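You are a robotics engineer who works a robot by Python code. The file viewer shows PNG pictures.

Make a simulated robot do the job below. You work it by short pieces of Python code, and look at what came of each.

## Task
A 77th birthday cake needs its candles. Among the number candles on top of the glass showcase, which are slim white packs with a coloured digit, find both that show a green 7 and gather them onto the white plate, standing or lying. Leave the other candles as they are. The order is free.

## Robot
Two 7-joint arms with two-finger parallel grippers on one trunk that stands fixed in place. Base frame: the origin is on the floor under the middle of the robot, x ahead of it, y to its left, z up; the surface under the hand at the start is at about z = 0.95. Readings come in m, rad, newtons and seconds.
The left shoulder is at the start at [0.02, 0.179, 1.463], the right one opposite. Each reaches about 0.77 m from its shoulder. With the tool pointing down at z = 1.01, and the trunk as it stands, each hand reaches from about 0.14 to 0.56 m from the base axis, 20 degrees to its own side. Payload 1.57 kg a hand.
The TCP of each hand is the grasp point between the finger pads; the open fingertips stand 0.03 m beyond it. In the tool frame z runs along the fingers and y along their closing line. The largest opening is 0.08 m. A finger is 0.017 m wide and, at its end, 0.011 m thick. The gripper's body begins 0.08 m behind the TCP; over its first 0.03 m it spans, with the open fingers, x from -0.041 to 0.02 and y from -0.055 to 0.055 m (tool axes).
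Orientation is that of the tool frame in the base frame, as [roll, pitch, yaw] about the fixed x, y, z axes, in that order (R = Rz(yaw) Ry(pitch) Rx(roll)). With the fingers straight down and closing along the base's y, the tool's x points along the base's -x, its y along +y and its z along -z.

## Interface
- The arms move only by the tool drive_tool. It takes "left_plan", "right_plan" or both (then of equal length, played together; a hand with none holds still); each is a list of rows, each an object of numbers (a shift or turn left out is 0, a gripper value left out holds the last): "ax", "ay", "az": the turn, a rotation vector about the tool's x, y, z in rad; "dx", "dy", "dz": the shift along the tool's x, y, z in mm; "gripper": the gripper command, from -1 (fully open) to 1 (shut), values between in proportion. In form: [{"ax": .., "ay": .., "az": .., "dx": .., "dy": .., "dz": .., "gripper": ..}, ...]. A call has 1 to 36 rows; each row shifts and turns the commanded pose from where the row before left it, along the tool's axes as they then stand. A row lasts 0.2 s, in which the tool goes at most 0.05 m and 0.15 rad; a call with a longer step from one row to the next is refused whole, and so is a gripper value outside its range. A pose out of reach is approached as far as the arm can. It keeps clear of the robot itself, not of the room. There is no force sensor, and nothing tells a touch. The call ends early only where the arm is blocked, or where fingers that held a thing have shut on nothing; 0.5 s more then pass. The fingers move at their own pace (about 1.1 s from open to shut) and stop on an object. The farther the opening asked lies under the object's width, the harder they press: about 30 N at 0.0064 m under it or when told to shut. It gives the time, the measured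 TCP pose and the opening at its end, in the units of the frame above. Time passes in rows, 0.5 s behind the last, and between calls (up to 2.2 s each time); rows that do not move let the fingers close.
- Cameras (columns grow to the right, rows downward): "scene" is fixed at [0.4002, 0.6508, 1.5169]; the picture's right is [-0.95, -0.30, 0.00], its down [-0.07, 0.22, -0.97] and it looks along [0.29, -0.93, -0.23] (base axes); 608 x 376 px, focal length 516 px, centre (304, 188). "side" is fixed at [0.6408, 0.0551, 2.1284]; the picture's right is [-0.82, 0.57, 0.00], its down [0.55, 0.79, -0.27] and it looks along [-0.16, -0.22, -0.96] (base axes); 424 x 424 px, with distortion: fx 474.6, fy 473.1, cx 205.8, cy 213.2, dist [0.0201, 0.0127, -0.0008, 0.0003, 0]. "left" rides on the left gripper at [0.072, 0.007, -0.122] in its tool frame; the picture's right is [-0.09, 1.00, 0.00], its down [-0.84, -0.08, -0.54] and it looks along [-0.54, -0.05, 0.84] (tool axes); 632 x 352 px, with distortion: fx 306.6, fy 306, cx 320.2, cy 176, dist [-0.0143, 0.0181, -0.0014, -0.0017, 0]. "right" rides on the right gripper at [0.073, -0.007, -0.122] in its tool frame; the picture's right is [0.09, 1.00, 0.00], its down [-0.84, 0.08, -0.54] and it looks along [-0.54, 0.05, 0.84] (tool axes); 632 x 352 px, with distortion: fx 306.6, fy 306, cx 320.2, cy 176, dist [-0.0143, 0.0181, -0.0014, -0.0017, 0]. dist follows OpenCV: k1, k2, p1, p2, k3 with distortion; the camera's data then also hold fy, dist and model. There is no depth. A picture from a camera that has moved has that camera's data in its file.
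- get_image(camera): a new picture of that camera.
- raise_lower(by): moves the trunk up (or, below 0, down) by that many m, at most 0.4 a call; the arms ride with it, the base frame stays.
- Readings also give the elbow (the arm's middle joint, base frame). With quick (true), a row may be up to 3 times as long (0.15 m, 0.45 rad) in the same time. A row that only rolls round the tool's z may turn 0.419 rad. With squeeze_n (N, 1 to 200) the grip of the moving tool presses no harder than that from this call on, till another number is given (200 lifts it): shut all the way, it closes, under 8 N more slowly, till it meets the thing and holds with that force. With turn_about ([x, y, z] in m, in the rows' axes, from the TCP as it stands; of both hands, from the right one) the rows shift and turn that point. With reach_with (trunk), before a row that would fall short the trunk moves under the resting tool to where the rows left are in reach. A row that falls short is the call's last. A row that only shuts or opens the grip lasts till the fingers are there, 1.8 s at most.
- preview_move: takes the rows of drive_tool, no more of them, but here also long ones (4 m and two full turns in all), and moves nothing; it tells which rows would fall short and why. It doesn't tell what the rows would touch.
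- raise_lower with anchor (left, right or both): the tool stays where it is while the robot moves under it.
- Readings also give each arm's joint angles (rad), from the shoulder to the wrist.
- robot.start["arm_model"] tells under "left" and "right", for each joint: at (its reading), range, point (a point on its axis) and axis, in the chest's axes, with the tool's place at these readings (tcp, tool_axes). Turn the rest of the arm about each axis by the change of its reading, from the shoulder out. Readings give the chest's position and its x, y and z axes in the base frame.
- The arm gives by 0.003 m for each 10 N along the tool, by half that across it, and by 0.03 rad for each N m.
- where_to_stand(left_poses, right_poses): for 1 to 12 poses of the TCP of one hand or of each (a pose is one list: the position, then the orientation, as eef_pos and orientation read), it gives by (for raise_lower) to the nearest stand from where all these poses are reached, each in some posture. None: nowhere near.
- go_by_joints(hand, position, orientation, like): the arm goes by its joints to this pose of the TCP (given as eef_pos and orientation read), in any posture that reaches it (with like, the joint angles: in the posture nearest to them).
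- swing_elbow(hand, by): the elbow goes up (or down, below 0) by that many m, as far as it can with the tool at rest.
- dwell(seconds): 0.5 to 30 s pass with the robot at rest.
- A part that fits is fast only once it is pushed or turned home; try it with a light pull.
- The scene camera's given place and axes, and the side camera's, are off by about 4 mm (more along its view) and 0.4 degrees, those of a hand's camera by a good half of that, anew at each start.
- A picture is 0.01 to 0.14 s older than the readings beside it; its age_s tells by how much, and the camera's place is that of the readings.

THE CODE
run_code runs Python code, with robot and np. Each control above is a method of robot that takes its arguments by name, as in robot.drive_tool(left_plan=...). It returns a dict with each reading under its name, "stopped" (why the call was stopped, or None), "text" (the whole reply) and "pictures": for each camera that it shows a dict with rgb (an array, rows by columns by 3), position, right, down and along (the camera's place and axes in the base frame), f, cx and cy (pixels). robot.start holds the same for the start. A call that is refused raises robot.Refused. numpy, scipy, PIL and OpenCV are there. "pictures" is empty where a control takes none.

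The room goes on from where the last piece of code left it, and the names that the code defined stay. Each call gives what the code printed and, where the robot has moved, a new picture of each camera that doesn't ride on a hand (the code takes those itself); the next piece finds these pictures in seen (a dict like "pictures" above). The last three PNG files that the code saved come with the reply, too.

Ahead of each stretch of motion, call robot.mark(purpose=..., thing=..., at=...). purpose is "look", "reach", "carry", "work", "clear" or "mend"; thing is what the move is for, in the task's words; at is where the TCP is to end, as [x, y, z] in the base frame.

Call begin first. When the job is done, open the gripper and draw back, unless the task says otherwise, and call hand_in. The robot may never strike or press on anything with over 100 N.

Request:
begin()

```text
The code runs in /workdir/runs/start0.
t: 0.0
left_eef_pos: [0.4016, 0.0089, 1.4947]
left_orientation: [-3.141, 0.0, -3.139]
left_gripper_width: 0.0802
left_joint angles: [2.145, 0.253, -1.585, 1.285, -1.061, 1.841, -2.042]
left_elbow: [0.2647, 0.2243, 1.6199]
right_eef_pos: [0.3113, -0.3034, 1.447]
right_orientation: [-3.142, 0.001, 3.141]
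right_gripper_width: 0.0802
right_joint angles: [-0.131, 2.159, 0.438, 1.902, -0.932, 1.611, -2.625]
right_elbow: [0.0663, -0.4161, 1.6278]
trunk travel left (down, up): [-0.516, 0.054]
chest position: [0.0003, -0.0005, 1.4633]
chest axes: [[1.0, 0.0, 0.0], [0.0, 1.0, 0.0], [0.0, 0.0, 1.0]]
at 0 s; pictures: scene, side
```

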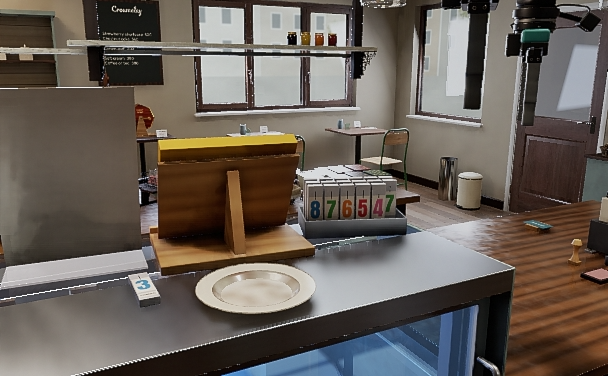

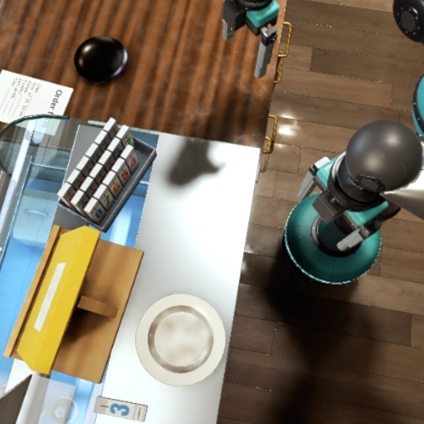

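```python
from PIL import Image
import cv2
print(robot.start.keys())
print(robot.start['arm_model'])
P={}
for c in ['scene','side','left','right']:
    r=robot.get_image(camera=c)
    p=r['pictures'][c]; P[c]=p
    print(c,{k:v for k,v in p.items() if k!='rgb'})
def crop(p,box,s,name):
    im=Image.fromarray(p['rgb']).crop(box)
    im=im.resize((im.width*s,im.height*s),Image.LANCZOS); im.save(name)
crop(P['scene'],(280,145,430,255),8,'a.png')
crop(P['side'],(40,105,170,245),8,'b.png')
Image.fromarray(np.vstack([P['left']['rgb'],P['right']['rgb']])).resize((1264,1408),Image.LANCZOS).save('c.png')
```

```text
dict_keys(['stopped', 'text', 't', 'left_eef_pos', 'left_orientation', 'left_gripper_width', 'left_joint angles', 'left_elbow', 'right_eef_pos', 'right_orientation', 'right_gripper_width', 'right_joint angles', 'right_elbow', 'trunk travel left (down, up)', 'chest position', 'chest axes', 'pictures', 'arm_model'])
{'left': {'at': [2.14536, 0.25307, -1.58493, 1.28456, -1.06133, 1.84097, -2.04134], 'range': [[-1.15192, 2.96706], [-0.40143, 2.56563], [-2.56563, 2.56563], [0.03491, 2.51327], [-2.86234, 2.86234], [-2.00713, 2.00713], [-3.00197, 3.00197]], 'point': [[0.02, 0.1132, 0.0], [0.02, 0.1792, 0.0], [0.091, 0.2011, 0.046], [0.2628, 0.2247, 0.1567], [0.3209, 0.1654, 0.193], [0.401, 0.0086, 0.242], [0.401, 0.0086, 0.187]], 'axis': [[0.0, -1.0, 0.0], [-0.5434, 0.0, 0.8394], [-0.8127, -0.2503, -0.5261], [0.5404, 0.0137, -0.8413], [-0.4384, 0.858, -0.2676], [0.8905, 0.4549, -0.0002], [-0.0001, 0.0007, 1.0]], 'slides': [False, False, False, False, False, False, False], 'tcp': [0.401, 0.0085, 0.032], 'tool_axes': [[-1.0, -0.0018, -0.0001], [-0.0018, 1.0, -0.0007], [0.0001, -0.0007, -1.0]]}, 'right': {'at': [-0.13038, 2.15827, 0.43808, 1.90258, -0.93253, 1.61146, -2.62515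], 'range': [[-1.15192, 2.96706], [-0.40143, 2.56563], [-2.56563, 2.56563], [0.03491, 2.51327], [-2.86234, 2.86234], [-2.00713, 2.00713], [-3.00197, 3.00197]], 'point': [[0.02, -0.1132, 0.0], [0.02, -0.1792, 0.0], [0.0263, -0.2519, 0.048], [0.0677, -0.4149, 0.1666], [0.1531, -0.3926, 0.1869], [0.3119, -0.3024, 0.1944], [0.3119, -0.3024, 0.1394]], 'axis': [[0.0, -1.0, 0.0], [-0.9915, 0.0, 0.13], [0.0721, -0.8324, 0.5495], [-0.3226, 0.5019, 0.8025], [0.8688, 0.4934, 0.0406], [-0.4938, 0.8696, 0.0001], [0.0, 0.0001, -1.0]], 'slides': [False, False, False, False, False, False, False], 'tcp': [0.3119, -0.3024, -0.0156], 'tool_axes': [[-1.0, 0.0, 0.0], [0.0, 1.0, 0.0001], [0.0, 0.0001, -1.0]]}}
scene {'position': array([0.4002, 0.6508, 1.5169]), 'right': array([-0.9536, -0.3011,  0.    ]), 'down': array([-0.0684,  0.2166, -0.9739]), 'along': array([ 0.2932, -0.9287, -0.2272]), 'f': 516.5, 'cx': 304.0, 'cy': 188.0, 'age_s': 0.117}
side {'position': array([0.6408, 0.0551, 2.1284]), 'right': array([-0.8191,  0.5736,  0.    ]), 'down': array([ 0.5522,  0.7885, -0.2706]), 'along': array([-0.1552, -0.2217, -0.9627]), 'f': 474.6, 'cx': 205.8, 'cy': 213.2, 'fy': 473.1, 'dist': array([ 0.0201,  0.0127, -0.0008,  0.0003,  0.    ]), 'model': 'radial', 'age_s': 0.063}
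left {'position': array([0.3275, 0.0156, 1.6151]), 'right': array([ 0.091 ,  0.9958, -0.001 ]), 'down': array([ 0.8376, -0.076 ,  0.541 ]), 'along': array([ 0.5387, -0.05  , -0.8411]), 'f': 306.6, 'cx': 320.2, 'cy': 176.0, 'fy': 306.0, 'dist': array([-0.0143,  0.0181, -0.0014, -0.0017,  0.    ]), 'model': 'radial', 'age_s': 0.027}
right {'position': array([ 0.2396, -0.3089,  1.5696]), 'right': array([-9.230e-02,  9.958e-01, -2.000e-04]), 'down': array([0.8369, 0.0778, 0.5419]), 'along': array([ 0.5396,  0.0499, -0.8405]), 'f': 306.6, 'cx': 320.2, 'cy': 176.0, 'fy': 306.0, 'dist': array([-0.0143,  0.0181, -0.0014, -0.0017,  0.    ]), 'model': 'radial', 'age_s': 0.045}
at 0 s; pictures: a.png, b.png, c.png
```

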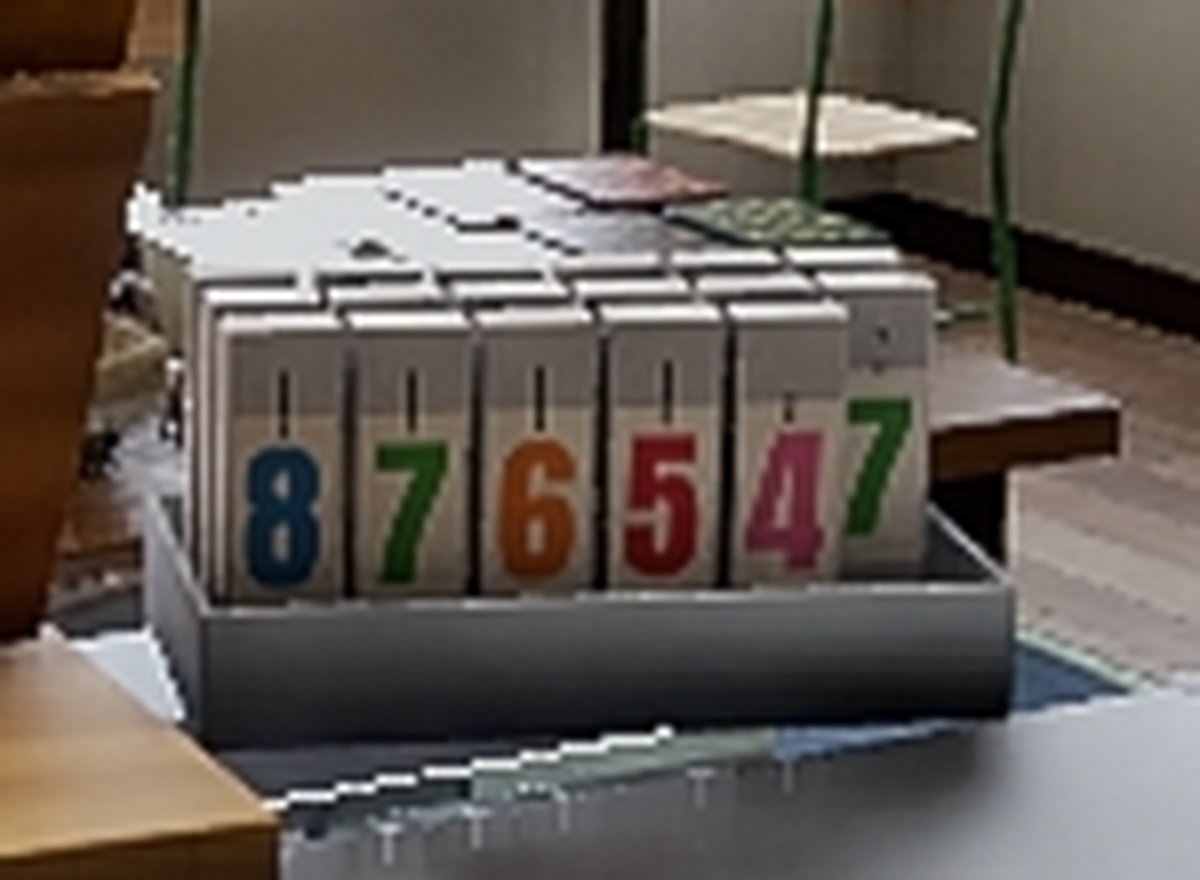

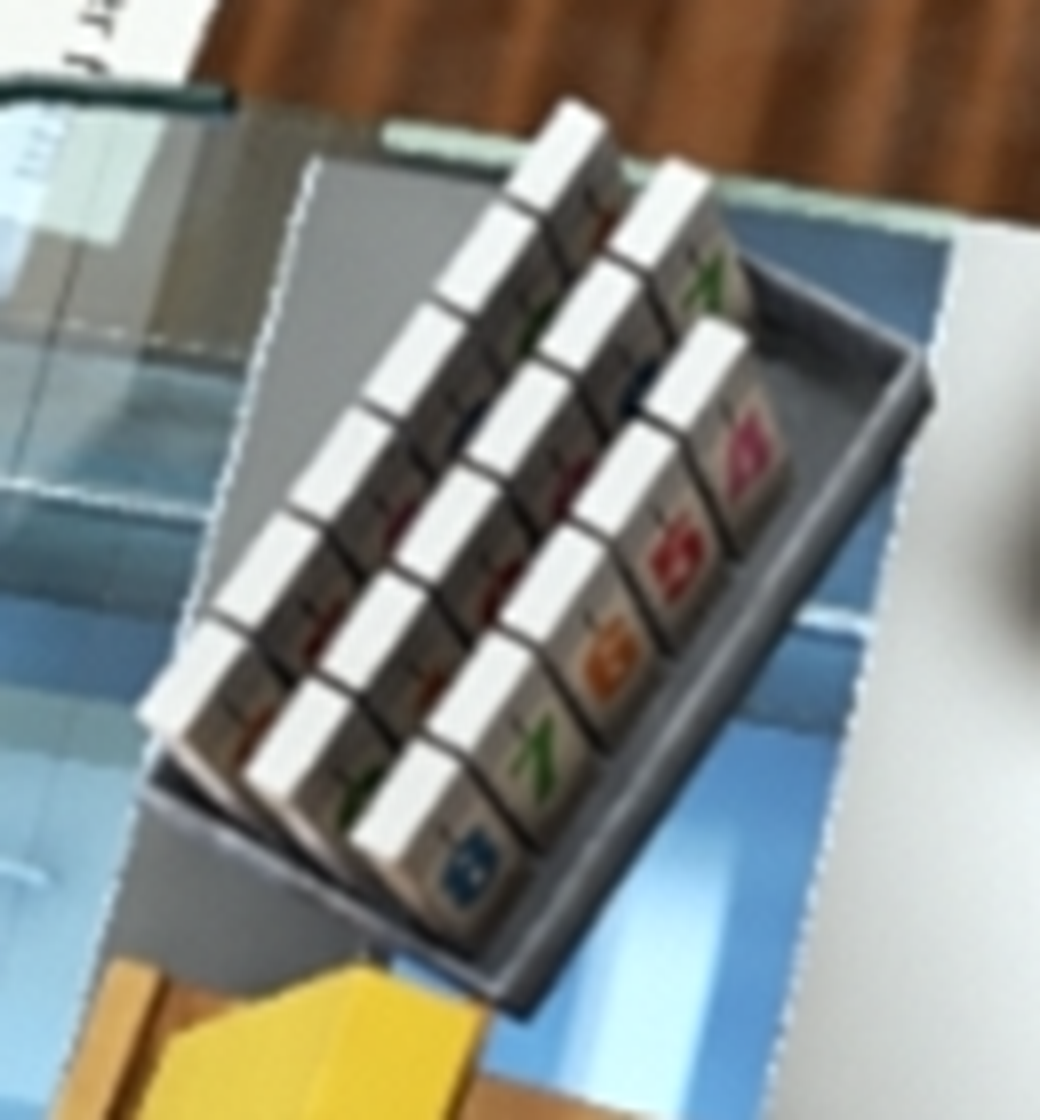

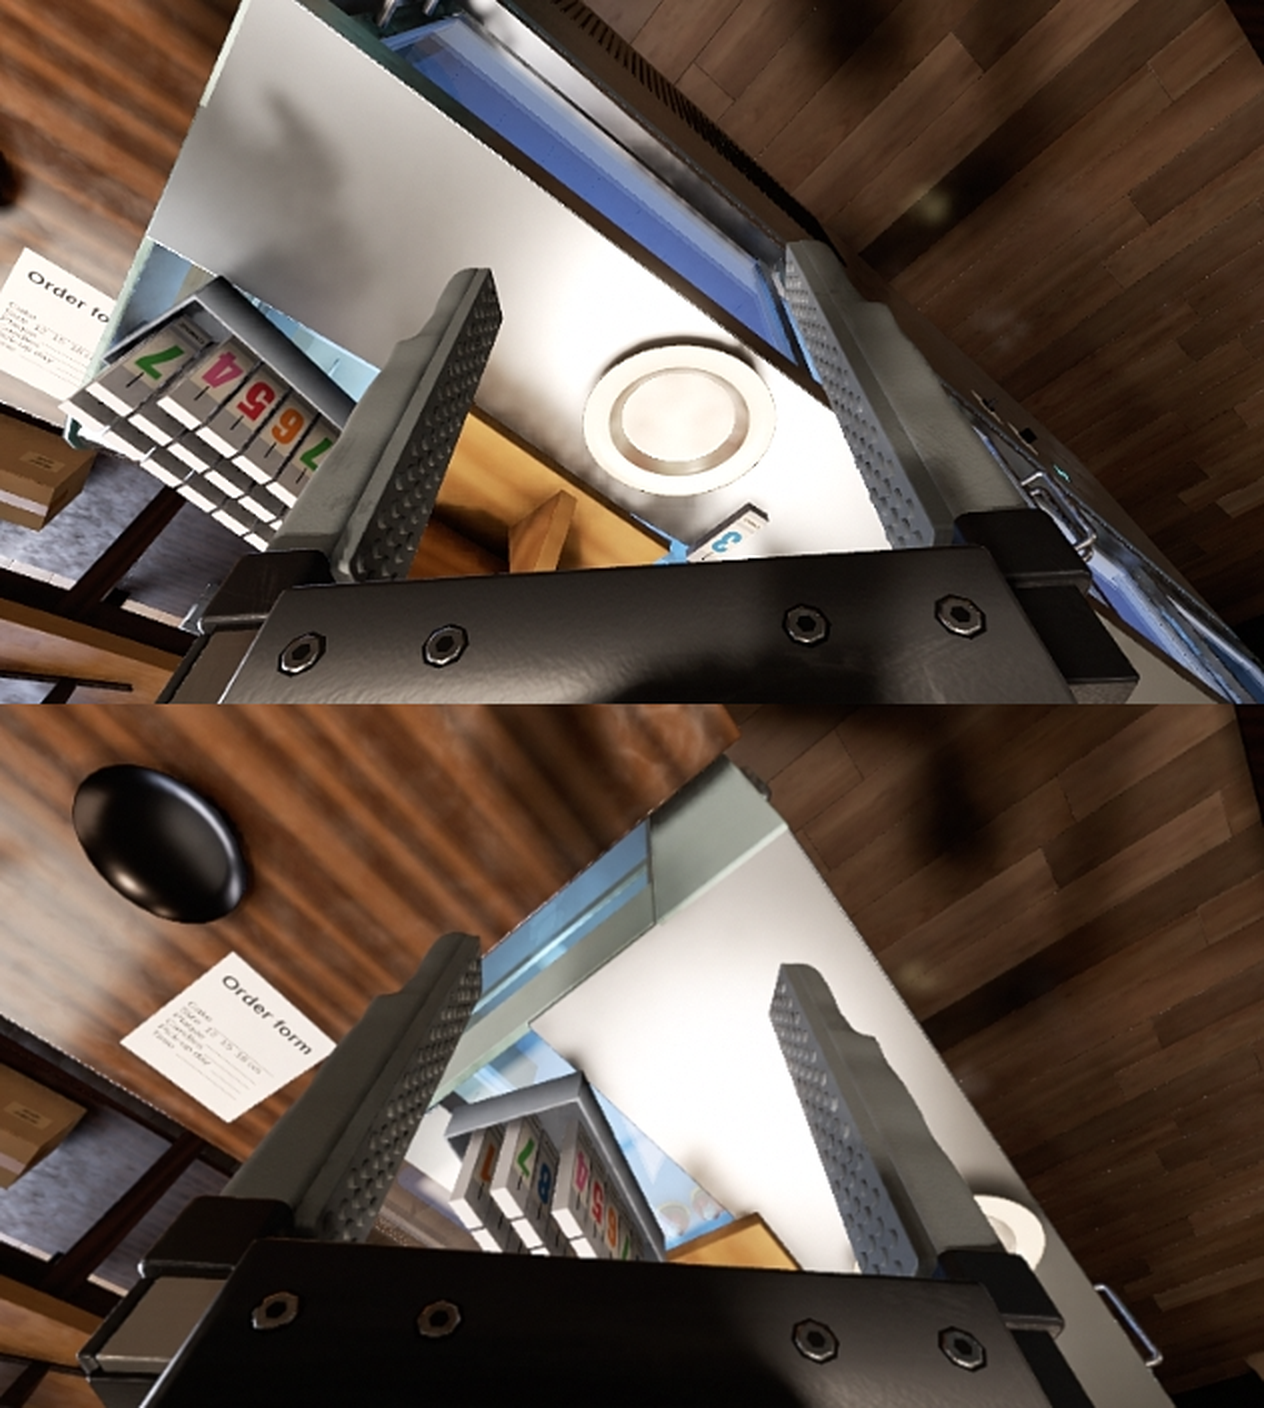

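```python
from scipy.spatial.transform import Rotation as Rot
from scipy.optimize import least_squares
def K(p): return np.array([[p['f'],0,p['cx']],[0,p.get('fy',p['f']),p['cy']],[0,0,1.]])
def D(p): return np.array(p.get('dist',np.zeros(5)),float)
def Rc(p): return np.array([p['right'],p['down'],p['along']]).T
def ray(p,uv):
    x=cv2.undistortPoints(np.array([[uv]],float),K(p),D(p))[0,0]
    d=Rc(p)@np.array([x[0],x[1],1]); return np.array(p['position']),d/np.linalg.norm(d)
def proj(p,X):
    X=np.atleast_2d(X); c=(X-p['position'])@Rc(p)
    return cv2.projectPoints(c.reshape(-1,1,3),np.zeros(3),np.zeros(3),K(p),D(p))[0][:,0]
def tri(obs):
    A=np.zeros((3,3));b=np.zeros(3)
    for p,uv in obs:
        o,d=ray(p,uv);M=np.eye(3)-np.outer(d,d);A+=M;b+=M@o
    X=np.linalg.solve(A,b)
    return X,[np.round(proj(p,X)[0]-uv,1) for p,uv in obs]
def onz(p,uv,z):
    o,d=ray(p,uv);return o+d*(z-o[2])/d[2]
np.set_printoptions(precision=4,suppress=True)
sd=lambda X,Y:(P['side'],np.array([40+X/8,105+Y/8]))
sc=lambda X,Y:(P['scene'],np.array([280+X/8,145+Y/8]))
for a,b in [((467,757),(355,332)),((540,655),(470,330)),((425,728),(345,314)),((497,630),(462,312)),((714,180),(935,290)),((650,270),(825,292)),((610,245),(812,274)),((672,160),(922,272)),((510,985),(205,612)),((918,350),(1012,580)),((525,1020),(205,750)),((935,400),(1010,712))]:
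    print(tri([sd(*a),sc(*b)]))
crop(P['left'],(20,125,190,285),7,'a.png')
crop(P['right'],(205,170,345,290),8,'b.png')
crop(P['scene'],(110,125,340,325),5,'c.png')
```

```text
(array([ 0.652 , -0.2709,  1.297 ]), [array([ 0.4, -0.5]), array([-0.6,  0.1])])
(array([ 0.626 , -0.2822,  1.2968]), [array([ 0.2, -0.2]), array([-0.2,  0.1])])
(array([ 0.6567, -0.2815,  1.2988]), [array([ 0.2, -0.3]), array([-0.3,  0.1])])
(array([ 0.6307, -0.2924,  1.2987]), [array([ 0.2, -0.3]), array([-0.4,  0.1])])
(array([ 0.5274, -0.3611,  1.2964]), [array([ 0.5, -0.5]), array([-0.7,  0.2])])
(array([ 0.5528, -0.3498,  1.2966]), [array([ 0.4, -0.4]), array([-0.5,  0.1])])
(array([ 0.5575, -0.3596,  1.2989]), [array([ 0.3, -0.3]), array([-0.4,  0.1])])
(array([ 0.5325, -0.3703,  1.2986]), [array([ 0.7, -0.7]), array([-0.9,  0.2])])
(array([ 0.6769, -0.239 ,  1.2349]), [array([-0.3,  0.4]), array([ 0.5, -0. ])])
(array([ 0.5017, -0.3226,  1.2344]), [array([ 0.6, -0.6]), array([-0.9,  0.2])])
(array([ 0.6788, -0.2411,  1.1998]), [array([ 0.1, -0.1]), array([-0.1,  0. ])])
(array([ 0.5007, -0.3221,  1.2012]), [array([ 0.6, -0.6]), array([-0.9,  0.2])])
at 0 s; pictures: a.png, b.png, c.png
```

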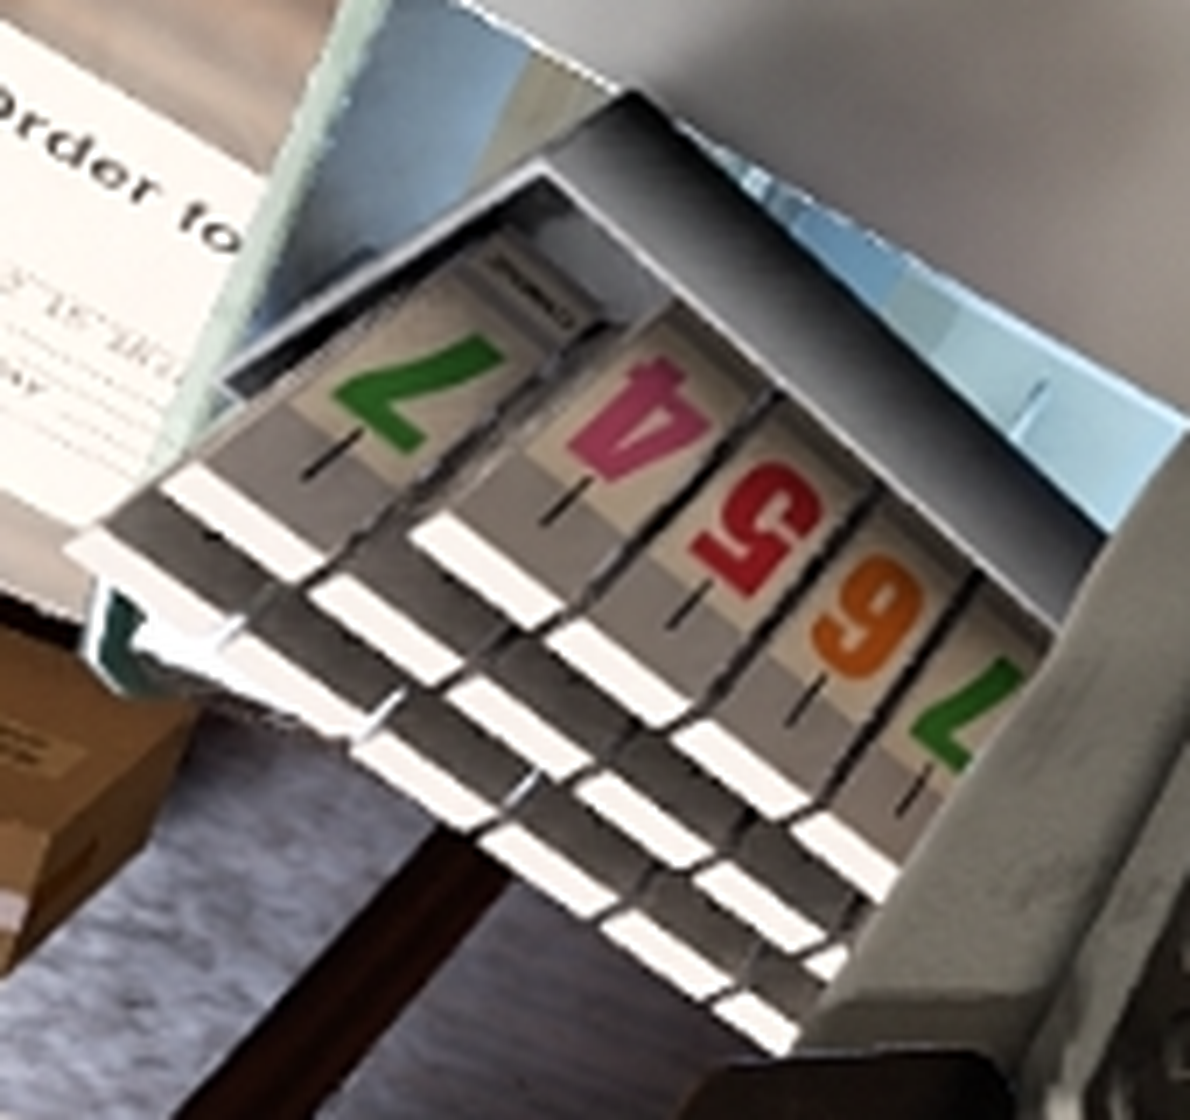

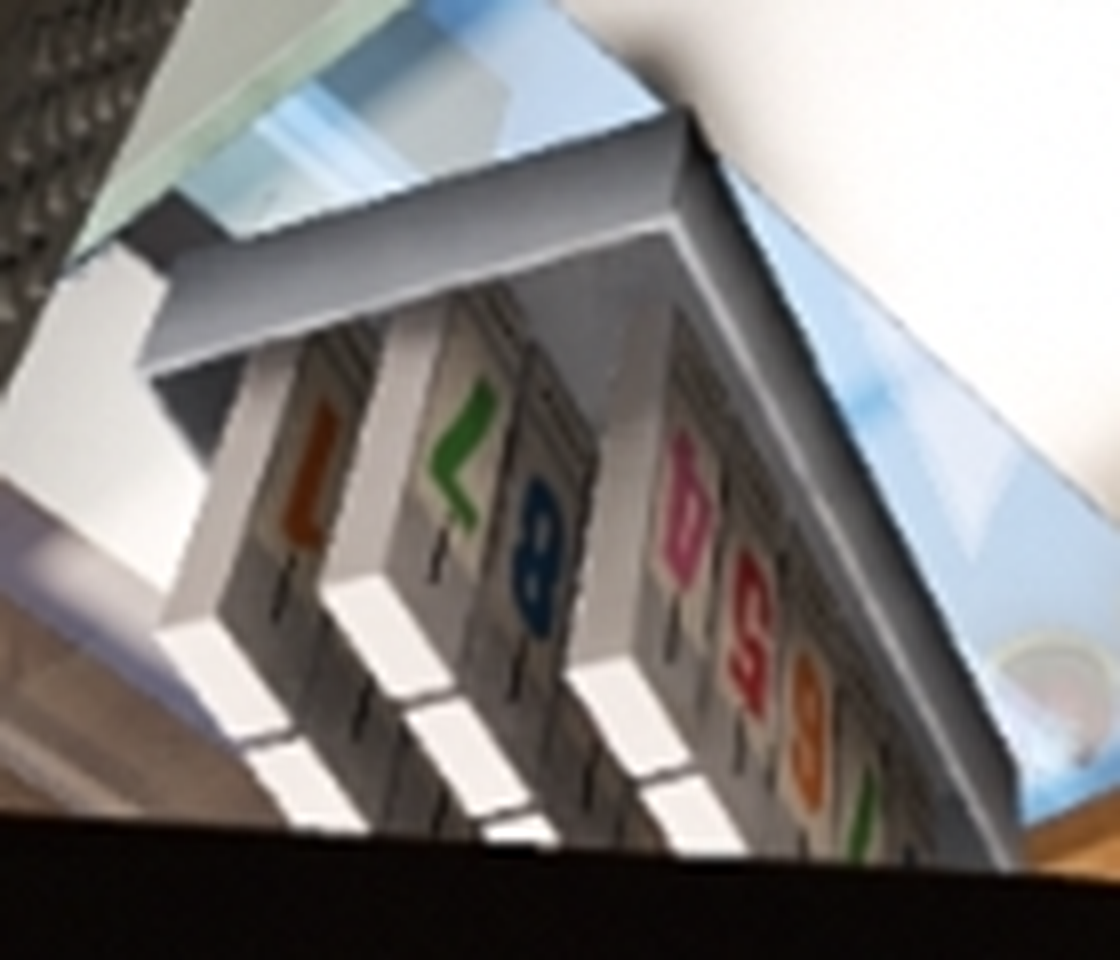

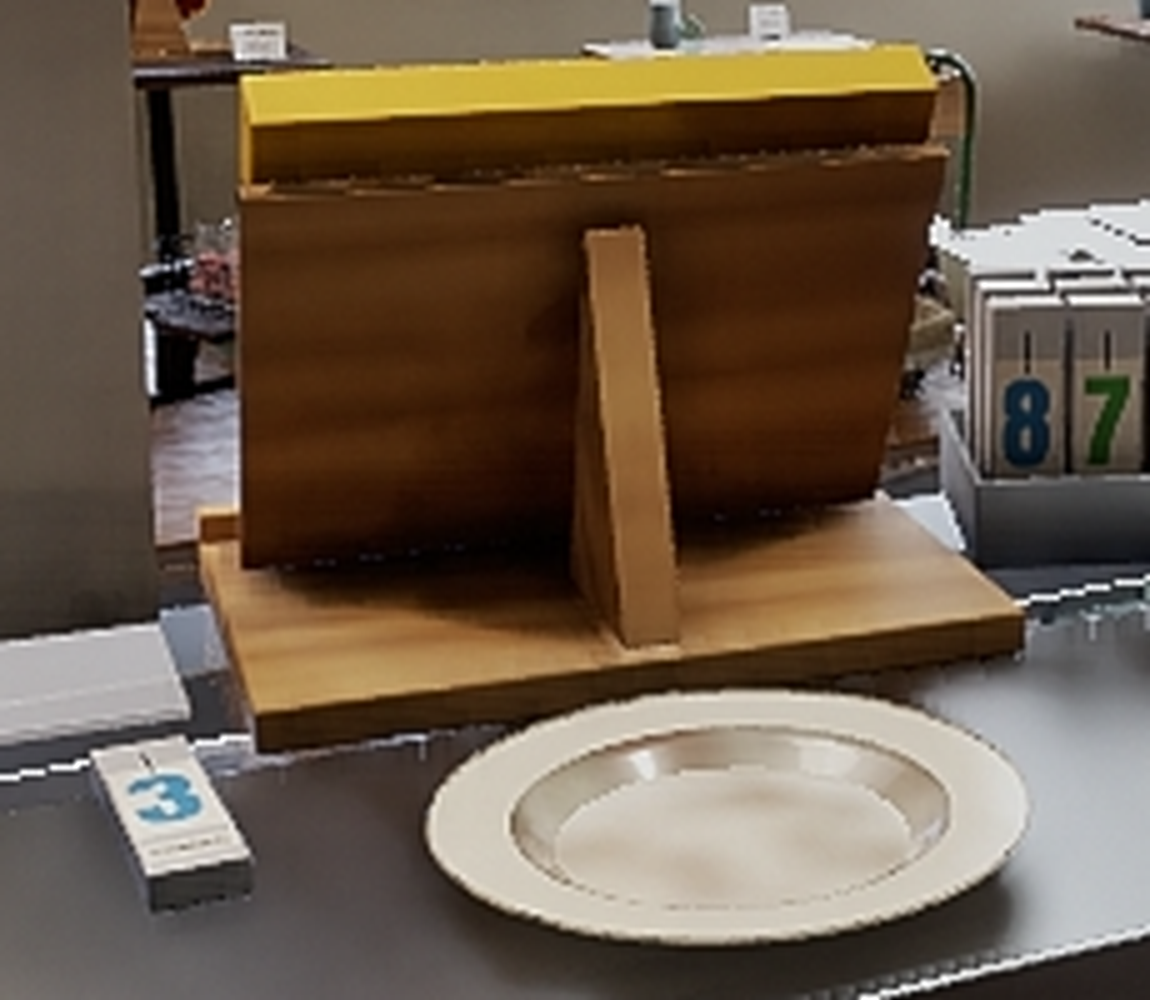

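```python
lf=lambda X,Y:(P['left'],np.array([20+X/7,125+Y/7]))
rt=lambda X,Y:(P['right'],np.array([205+X/8,170+Y/8]))
# (cam,row,col,corners FN,FF,BN,BF)
O=[('left',1,0,[(197,462),(328,562),(160,487),(293,585)]),
('left',1,1,[(342,573),(467,663),(308,595),(432,688)]),
('left',0,1,[(445,510),(565,607),(408,535),(530,632)]),
('left',0,2,[(578,617),(692,707),(545,640),(660,730)]),
('left',0,3,[(703,717),(812,802),(670,742),(778,823)]),
('left',0,4,[(822,810),None,(790,832),None]),
('left',2,2,[(385,730),(500,810),(352,750),(468,832)]),
('left',2,3,[(513,820),(622,898),(482,842),(590,920)]),
('right',1,0,[(380,573),(455,688),(322,588),(397,703)]),
('right',2,0,[(215,617),(292,728),(158,632),(235,745)]),
('right',0,1,[(625,655),(690,762),(568,672),(633,778)]),
('right',1,1,[(463,697),(530,800),(405,712),(473,817)]),
('side',0,5,[(462,762),(393,868),(420,738),(352,838)]),
('side',0,4,[(540,655),(467,757),(497,630),(425,728)]),
('side',0,3,[(610,548),(543,643),(568,522),(500,618)]),
('side',0,2,[(682,443),(615,540),(640,420),(573,515)]),
('side',0,1,[(750,338),(685,432),(708,315),(643,408)]),
('side',1,0,[(714,180),(650,270),(672,157),(610,245)]),
('side',2,0,[(608,122),(545,213),(568,98),(505,190)]),
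('side',1,5,[(355,702),(285,803),(313,678),(243,775)]),
('side',1,4,[(430,595),(362,692),(390,570),(320,667)]),
('side',2,5,[(250,643),(178,742),(208,618),(138,712)]),
('scene',0,4,[(470,330),(355,332),(462,312),(345,314)]),
('scene',1,0,[(935,290),(825,292),(922,272),(812,274)]),
('scene',0,1,[(850,318),(735,320),(835,301),(725,303)])]
fn=dict(left=lf,right=rt,side=sd,scene=sc)
cams=['left','right','side','scene']
def adj(p,d):
    q=dict(p);R=Rot.from_rotvec(d[3:]).as_matrix()
    q['position']=p['position']+d[:3]
    for k in['right','down','along']:q[k]=R@p[k]
    return q
def corner(g,row,col,k):
    x,y,z,yaw,pc,pr,w,t=g
    u=np.array([np.cos(yaw),np.sin(yaw),0]);n=np.array([-np.sin(yaw),np.cos(yaw),0])
    c=np.array([x,y,z])+u*pc*col+n*pr*(1-row)
    if k is None: return c
    return c+u*w/2*[-1,1,-1,1][k]+n*t/2*[1,1,-1,-1][k]
def res(v):
    g=v[:8];r=[]
    Q={c:adj(P[c],v[8+6*i:14+6*i]) for i,c in enumerate(cams)}
    for c,row,col,pts in O:
        for k,pt in enumerate(pts):
            if pt: r+=list((proj(Q[c],corner(g,row,col,k))[0]-fn[c](*pt)[1])/0.4)
    for i,c in enumerate(cams):
        s=0.55 if i<2 else 1
        d=v[8+6*i:14+6*i]; r+=list(d[:3]/(0.003*s))+list(d[3:]/(0.005*s))
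    return np.array(r)
s=least_squares(res,np.r_[0.542,-0.36,1.297,0.43,0.03,0.03,0.028,0.012,np.zeros(24)],x_scale=0.01)
g=s.x[:8];print(g,s.x[8:].reshape(4,6),np.sqrt(np.mean(s.fun**2)))
print(np.sqrt(np.diag(np.linalg.inv(s.jac.T@s.jac)))[:8])
Q={c:adj(P[c],s.x[8+6*i:14+6*i]) for i,c in enumerate(cams)}
print(corner(g,1,0,None),corner(g,0,4,None))
crop(P['side'],(0,210,240,424),5,'a.png')
crop(P['left'],(270,155,410,295),7,'b.png')
```

```text
[ 0.5476 -0.368   1.2829  0.4373  0.0311  0.03    0.0281  0.0113] [[-0.0002 -0.0001  0.0006 -0.0018 -0.0018 -0.0018]
 [-0.0007  0.0004  0.0008  0.0005  0.      0.0011]
 [ 0.0019 -0.001  -0.001   0.0001 -0.0024  0.0039]
 [ 0.0013 -0.0002 -0.0035  0.0089  0.0041  0.0044]] 0.6319445970978289
[0.0018 0.0018 0.0021 0.0029 0.0001 0.0002 0.0002 0.0002]
[ 0.5476 -0.368   1.2829] [ 0.6474 -0.2882  1.2829]
at 0 s; pictures: a.png, b.png
```

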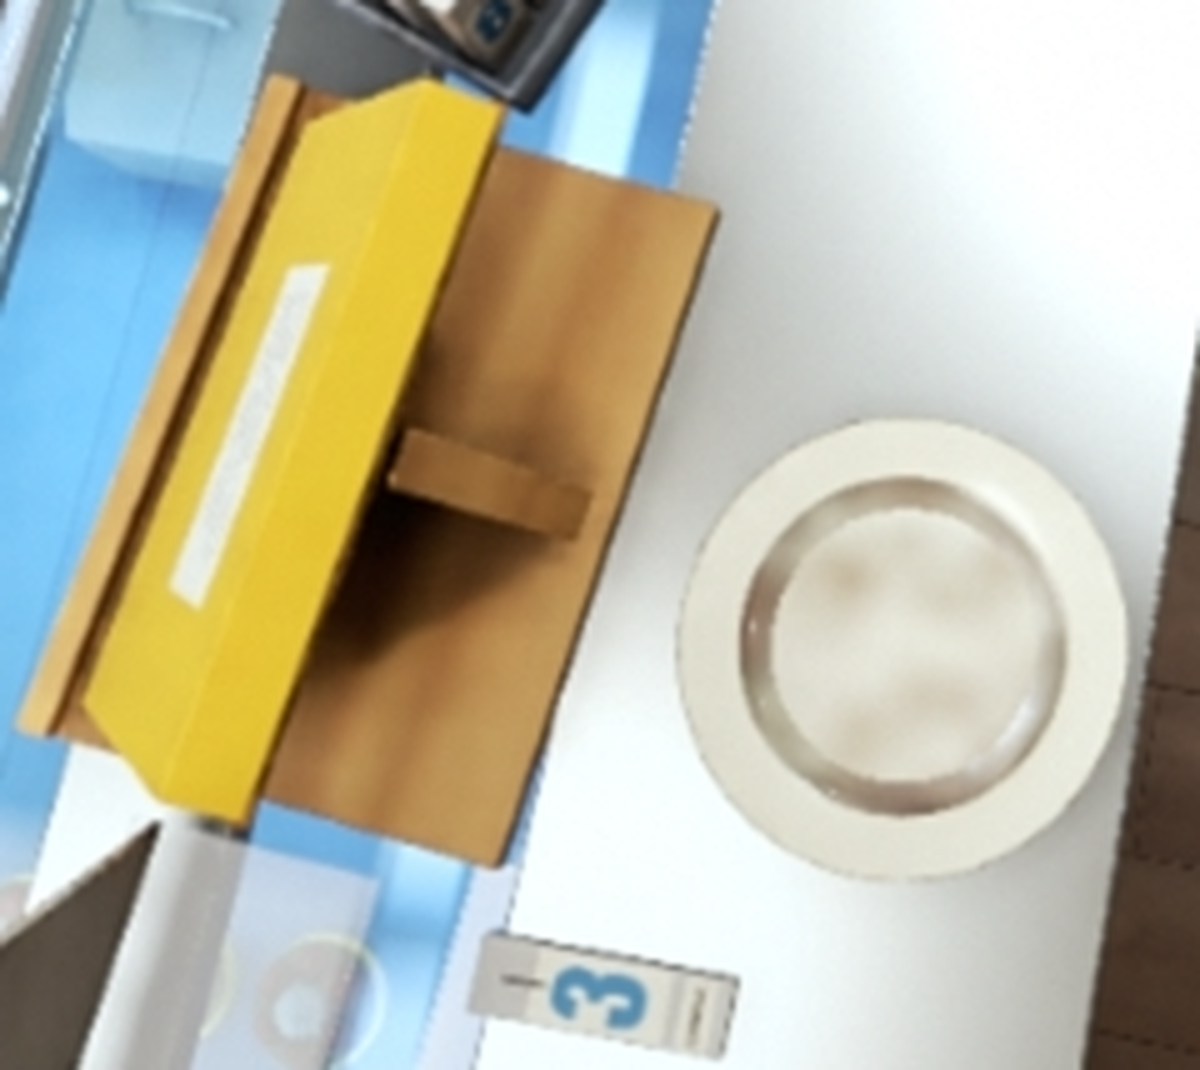

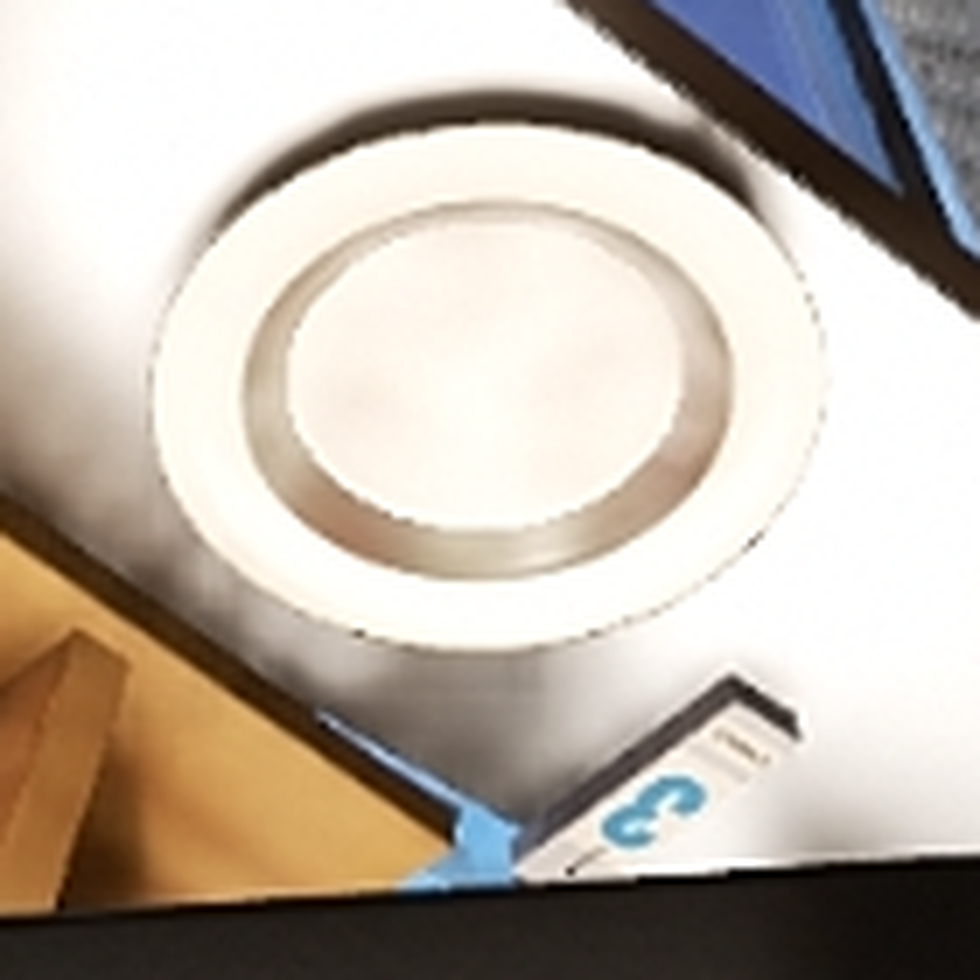

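```python
sd2=lambda X,Y:('side',np.array([X/5,210+Y/5]))
lf2=lambda X,Y:('left',np.array([270+X/7,155+Y/7]))
sc2=lambda X,Y:('scene',np.array([110+X/5,125+Y/5]))
n1=lambda c,X,Y:(c,fn[c](X,Y)[1])
PT={'c3a':[sd2(738,977),lf2(733,697),sc2(250,858)],'c3b':[sd2(722,1058),lf2(800,742),sc2(148,878)],'c3bot':[lf2(730,672),sc2(251,893)],
'base1':[sd2(718,208),sc2(1024,612)],'base2':[sd2(498,865),sc2(257,713)],
'bk1':[sd2(430,78),sc2(918,45)],'bk2':[sd2(505,108),sc2(936,88)],'bk3':[sd2(245,822),sc2(252,125)],'bk4':[sd2(162,803),sc2(241,76)],
'trT':[n1('side',918,350),n1('scene',1012,580),n1('left',543,160),n1('right',668,215)],
'trB':[n1('side',935,400),n1('scene',1010,712),n1('left',632,88),n1('right',688,108)],
'trBT':[n1('left',215,385),n1('right',140,370)],
'trFT':[n1('side',510,985),n1('scene',205,612)],'trFB':[n1('side',525,1020),n1('scene',205,750),n1('right',1018,775)]}
CI=[[sd2(*p) for p in[(900,418),(1128,650),(900,882),(677,645)]]+[lf2(*p) for p in[(490,123),(828,385),(490,651),(150,395)]]+[sc2(*p) for p in[(730,688),(1030,808),(730,945),(426,828)]],
[sd2(*p) for p in[(905,476),(1067,645),(900,815),(740,645)]]+[lf2(*p) for p in[(490,199),(735,390),(490,580),(242,395)]]+[sc2(*p) for p in[(735,727),(950,810),(730,908),(511,823)]],
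[sd2(*p) for p in[(912,510),(773,645),(905,782)]]+[lf2(*p) for p in[(485,222),(683,370),(485,529),(288,375)]]+[sc2(*p) for p in[(735,768),(556,845),(912,835)]]]
def res2(v):
    r=list(res(v[:32]))
    Q={c:adj(P[c],v[8+6*i:14+6*i]) for i,c in enumerate(cams)}
    cx,cy=v[32:34]
    for j in range(3):
        z,rad=v[34+2*j:36+2*j]
        for c,uv in CI[j]:
            X=onz(Q[c],uv,z);a=np.arctan2(X[1]-cy,X[0]-cx)
            pp=proj(Q[c],np.array([[cx+rad*np.cos(b),cy+rad*np.sin(b),z] for b in(a,a+1e-3)]))
            t=pp[1]-pp[0];t/=np.linalg.norm(t);e=uv-pp[0]
            r.append((t[0]*e[1]-t[1]*e[0])/0.4)
    for j,k in enumerate(PT):
        for c,uv in PT[k]: r+=list((proj(Q[c],v[40+3*j:43+3*j])[0]-uv)/0.6)
    return np.array(r)
v0=np.r_[s.x,0.67,0.0,1.2,0.085,1.2,0.06,1.19,0.05,np.concatenate([tri([(Q[c],uv) for c,uv in PT[k]])[0] for k in PT])]
s2=least_squares(res2,v0,x_scale=0.01);v=s2.x
print(v[:8],v[8:32].reshape(4,6),v[32:40],np.sqrt(np.mean(s2.fun**2)),sep='\n')
for j,k in enumerate(PT):print(k,v[40+3*j:43+3*j])
g=v[:8];print(corner(g,1,0,None),corner(g,0,4,None))
```

```text
[ 0.5473 -0.3673  1.2826  0.4389  0.0311  0.0301  0.0281  0.0113]
[[-0.001   0.0002  0.0015  0.001  -0.002  -0.0015]
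 [-0.0006  0.001   0.      0.0003 -0.0001  0.0016]
 [ 0.0025 -0.0011  0.0018  0.0026 -0.0007  0.0055]
 [ 0.0028 -0.0027 -0.0069  0.0066  0.0054  0.0036]]
[0.6748 0.0178 1.2016 0.0851 1.1992 0.062  1.1906 0.0504]
0.6265189272043092
c3a [0.7915 0.0811 1.1957]
c3b [0.811  0.1005 1.1959]
c3bot [0.7924 0.0812 1.1852]
base1 [ 0.642  -0.1636  1.1997]
base2 [ 0.8424 -0.0015  1.1999]
bk1 [ 0.6955 -0.2078  1.389 ]
bk2 [ 0.682  -0.1892  1.3771]
bk3 [ 0.8598 -0.0448  1.3773]
bk4 [ 0.8737 -0.0617  1.3897]
trT [ 0.5051 -0.3282  1.2178]
trB [ 0.504  -0.3275  1.1851]
trBT [ 0.5511 -0.4254  1.2179]
trFT [ 0.6825 -0.243   1.2193]
trFB [ 0.6841 -0.244   1.1846]
[ 0.5473 -0.3673  1.2826] [ 0.6471 -0.2872  1.2826]
at 0 s; pictures: none, as the robot has not moved
```

```python
Q={c:adj(P[c],v[8+6*i:14+6*i]) for i,c in enumerate(cams)}
a=onz(Q['side'],sd2(483,931)[1],1.196);b=onz(Q['side'],sd2(738,977)[1],1.196);print('len',np.linalg.norm(a-b))
crop(P['right'],(130,100,290,290),6,'a.png');crop(P['right'],(360,110,520,300),6,'b.png')
crop(P['scene'],(450,0,570,135),8,'c.png')
def Rtool(yaw,th):
    u=np.array([np.cos(yaw),np.sin(yaw),0]);n=np.array([-np.sin(yaw),np.cos(yaw),0]);ez=np.array([0,0,1.])
    z=np.sin(th)*u-np.cos(th)*ez
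    return np.array([np.cross(n,z),n,z]).T
def pose(p,R): return [float(x) for x in np.r_[p,Rot.from_matrix(R).as_euler('xyz')]]
A=corner(g,1,0,None);B=corner(g,0,4,None);yaw=g[3]
for d in [25,30,35,40,45]:
    th=np.radians(d)
    for nm,p,y in [('A',A,yaw),('B',B,yaw),('Bup',B+[0,0,.1],yaw),('pl1',np.array([.66,.037,1.285]),0.32),('pl1up',np.array([.66,.037,1.33]),0.32)]:
        R=Rtool(y,th);u=np.array([np.cos(y),np.sin(y),0])
        t=p+u*0.006-[0,0,0.012]-R[:,2]*0.03
        try: r=robot.where_to_stand(right_poses=[pose(t,R)]);print(d,nm,r['text'][:150].replace('\n',' '))
        except robot.Refused as e: print(d,nm,e)
```

```text
len 0.0955425076477391
25 A by: 0.0
25 B by: None
25 Bup by: None
25 pl1 by: None
25 pl1up by: None
30 A by: 0.0
30 B by: None
30 Bup by: None
30 pl1 by: None
30 pl1up by: None
35 A by: 0.0
35 B by: 0.0
35 Bup by: None
35 pl1 by: None
35 pl1up by: None
40 A by: 0.0
40 B by: 0.0
40 Bup by: 0.0
40 pl1 by: 0.0
40 pl1up by: 0.0
45 A by: 0.0
45 B by: 0.0
45 Bup by: 0.0
45 pl1 by: 0.0
45 pl1up by: 0.0
at 0 s; pictures: scene, side, a.png, b.png, c.png
```

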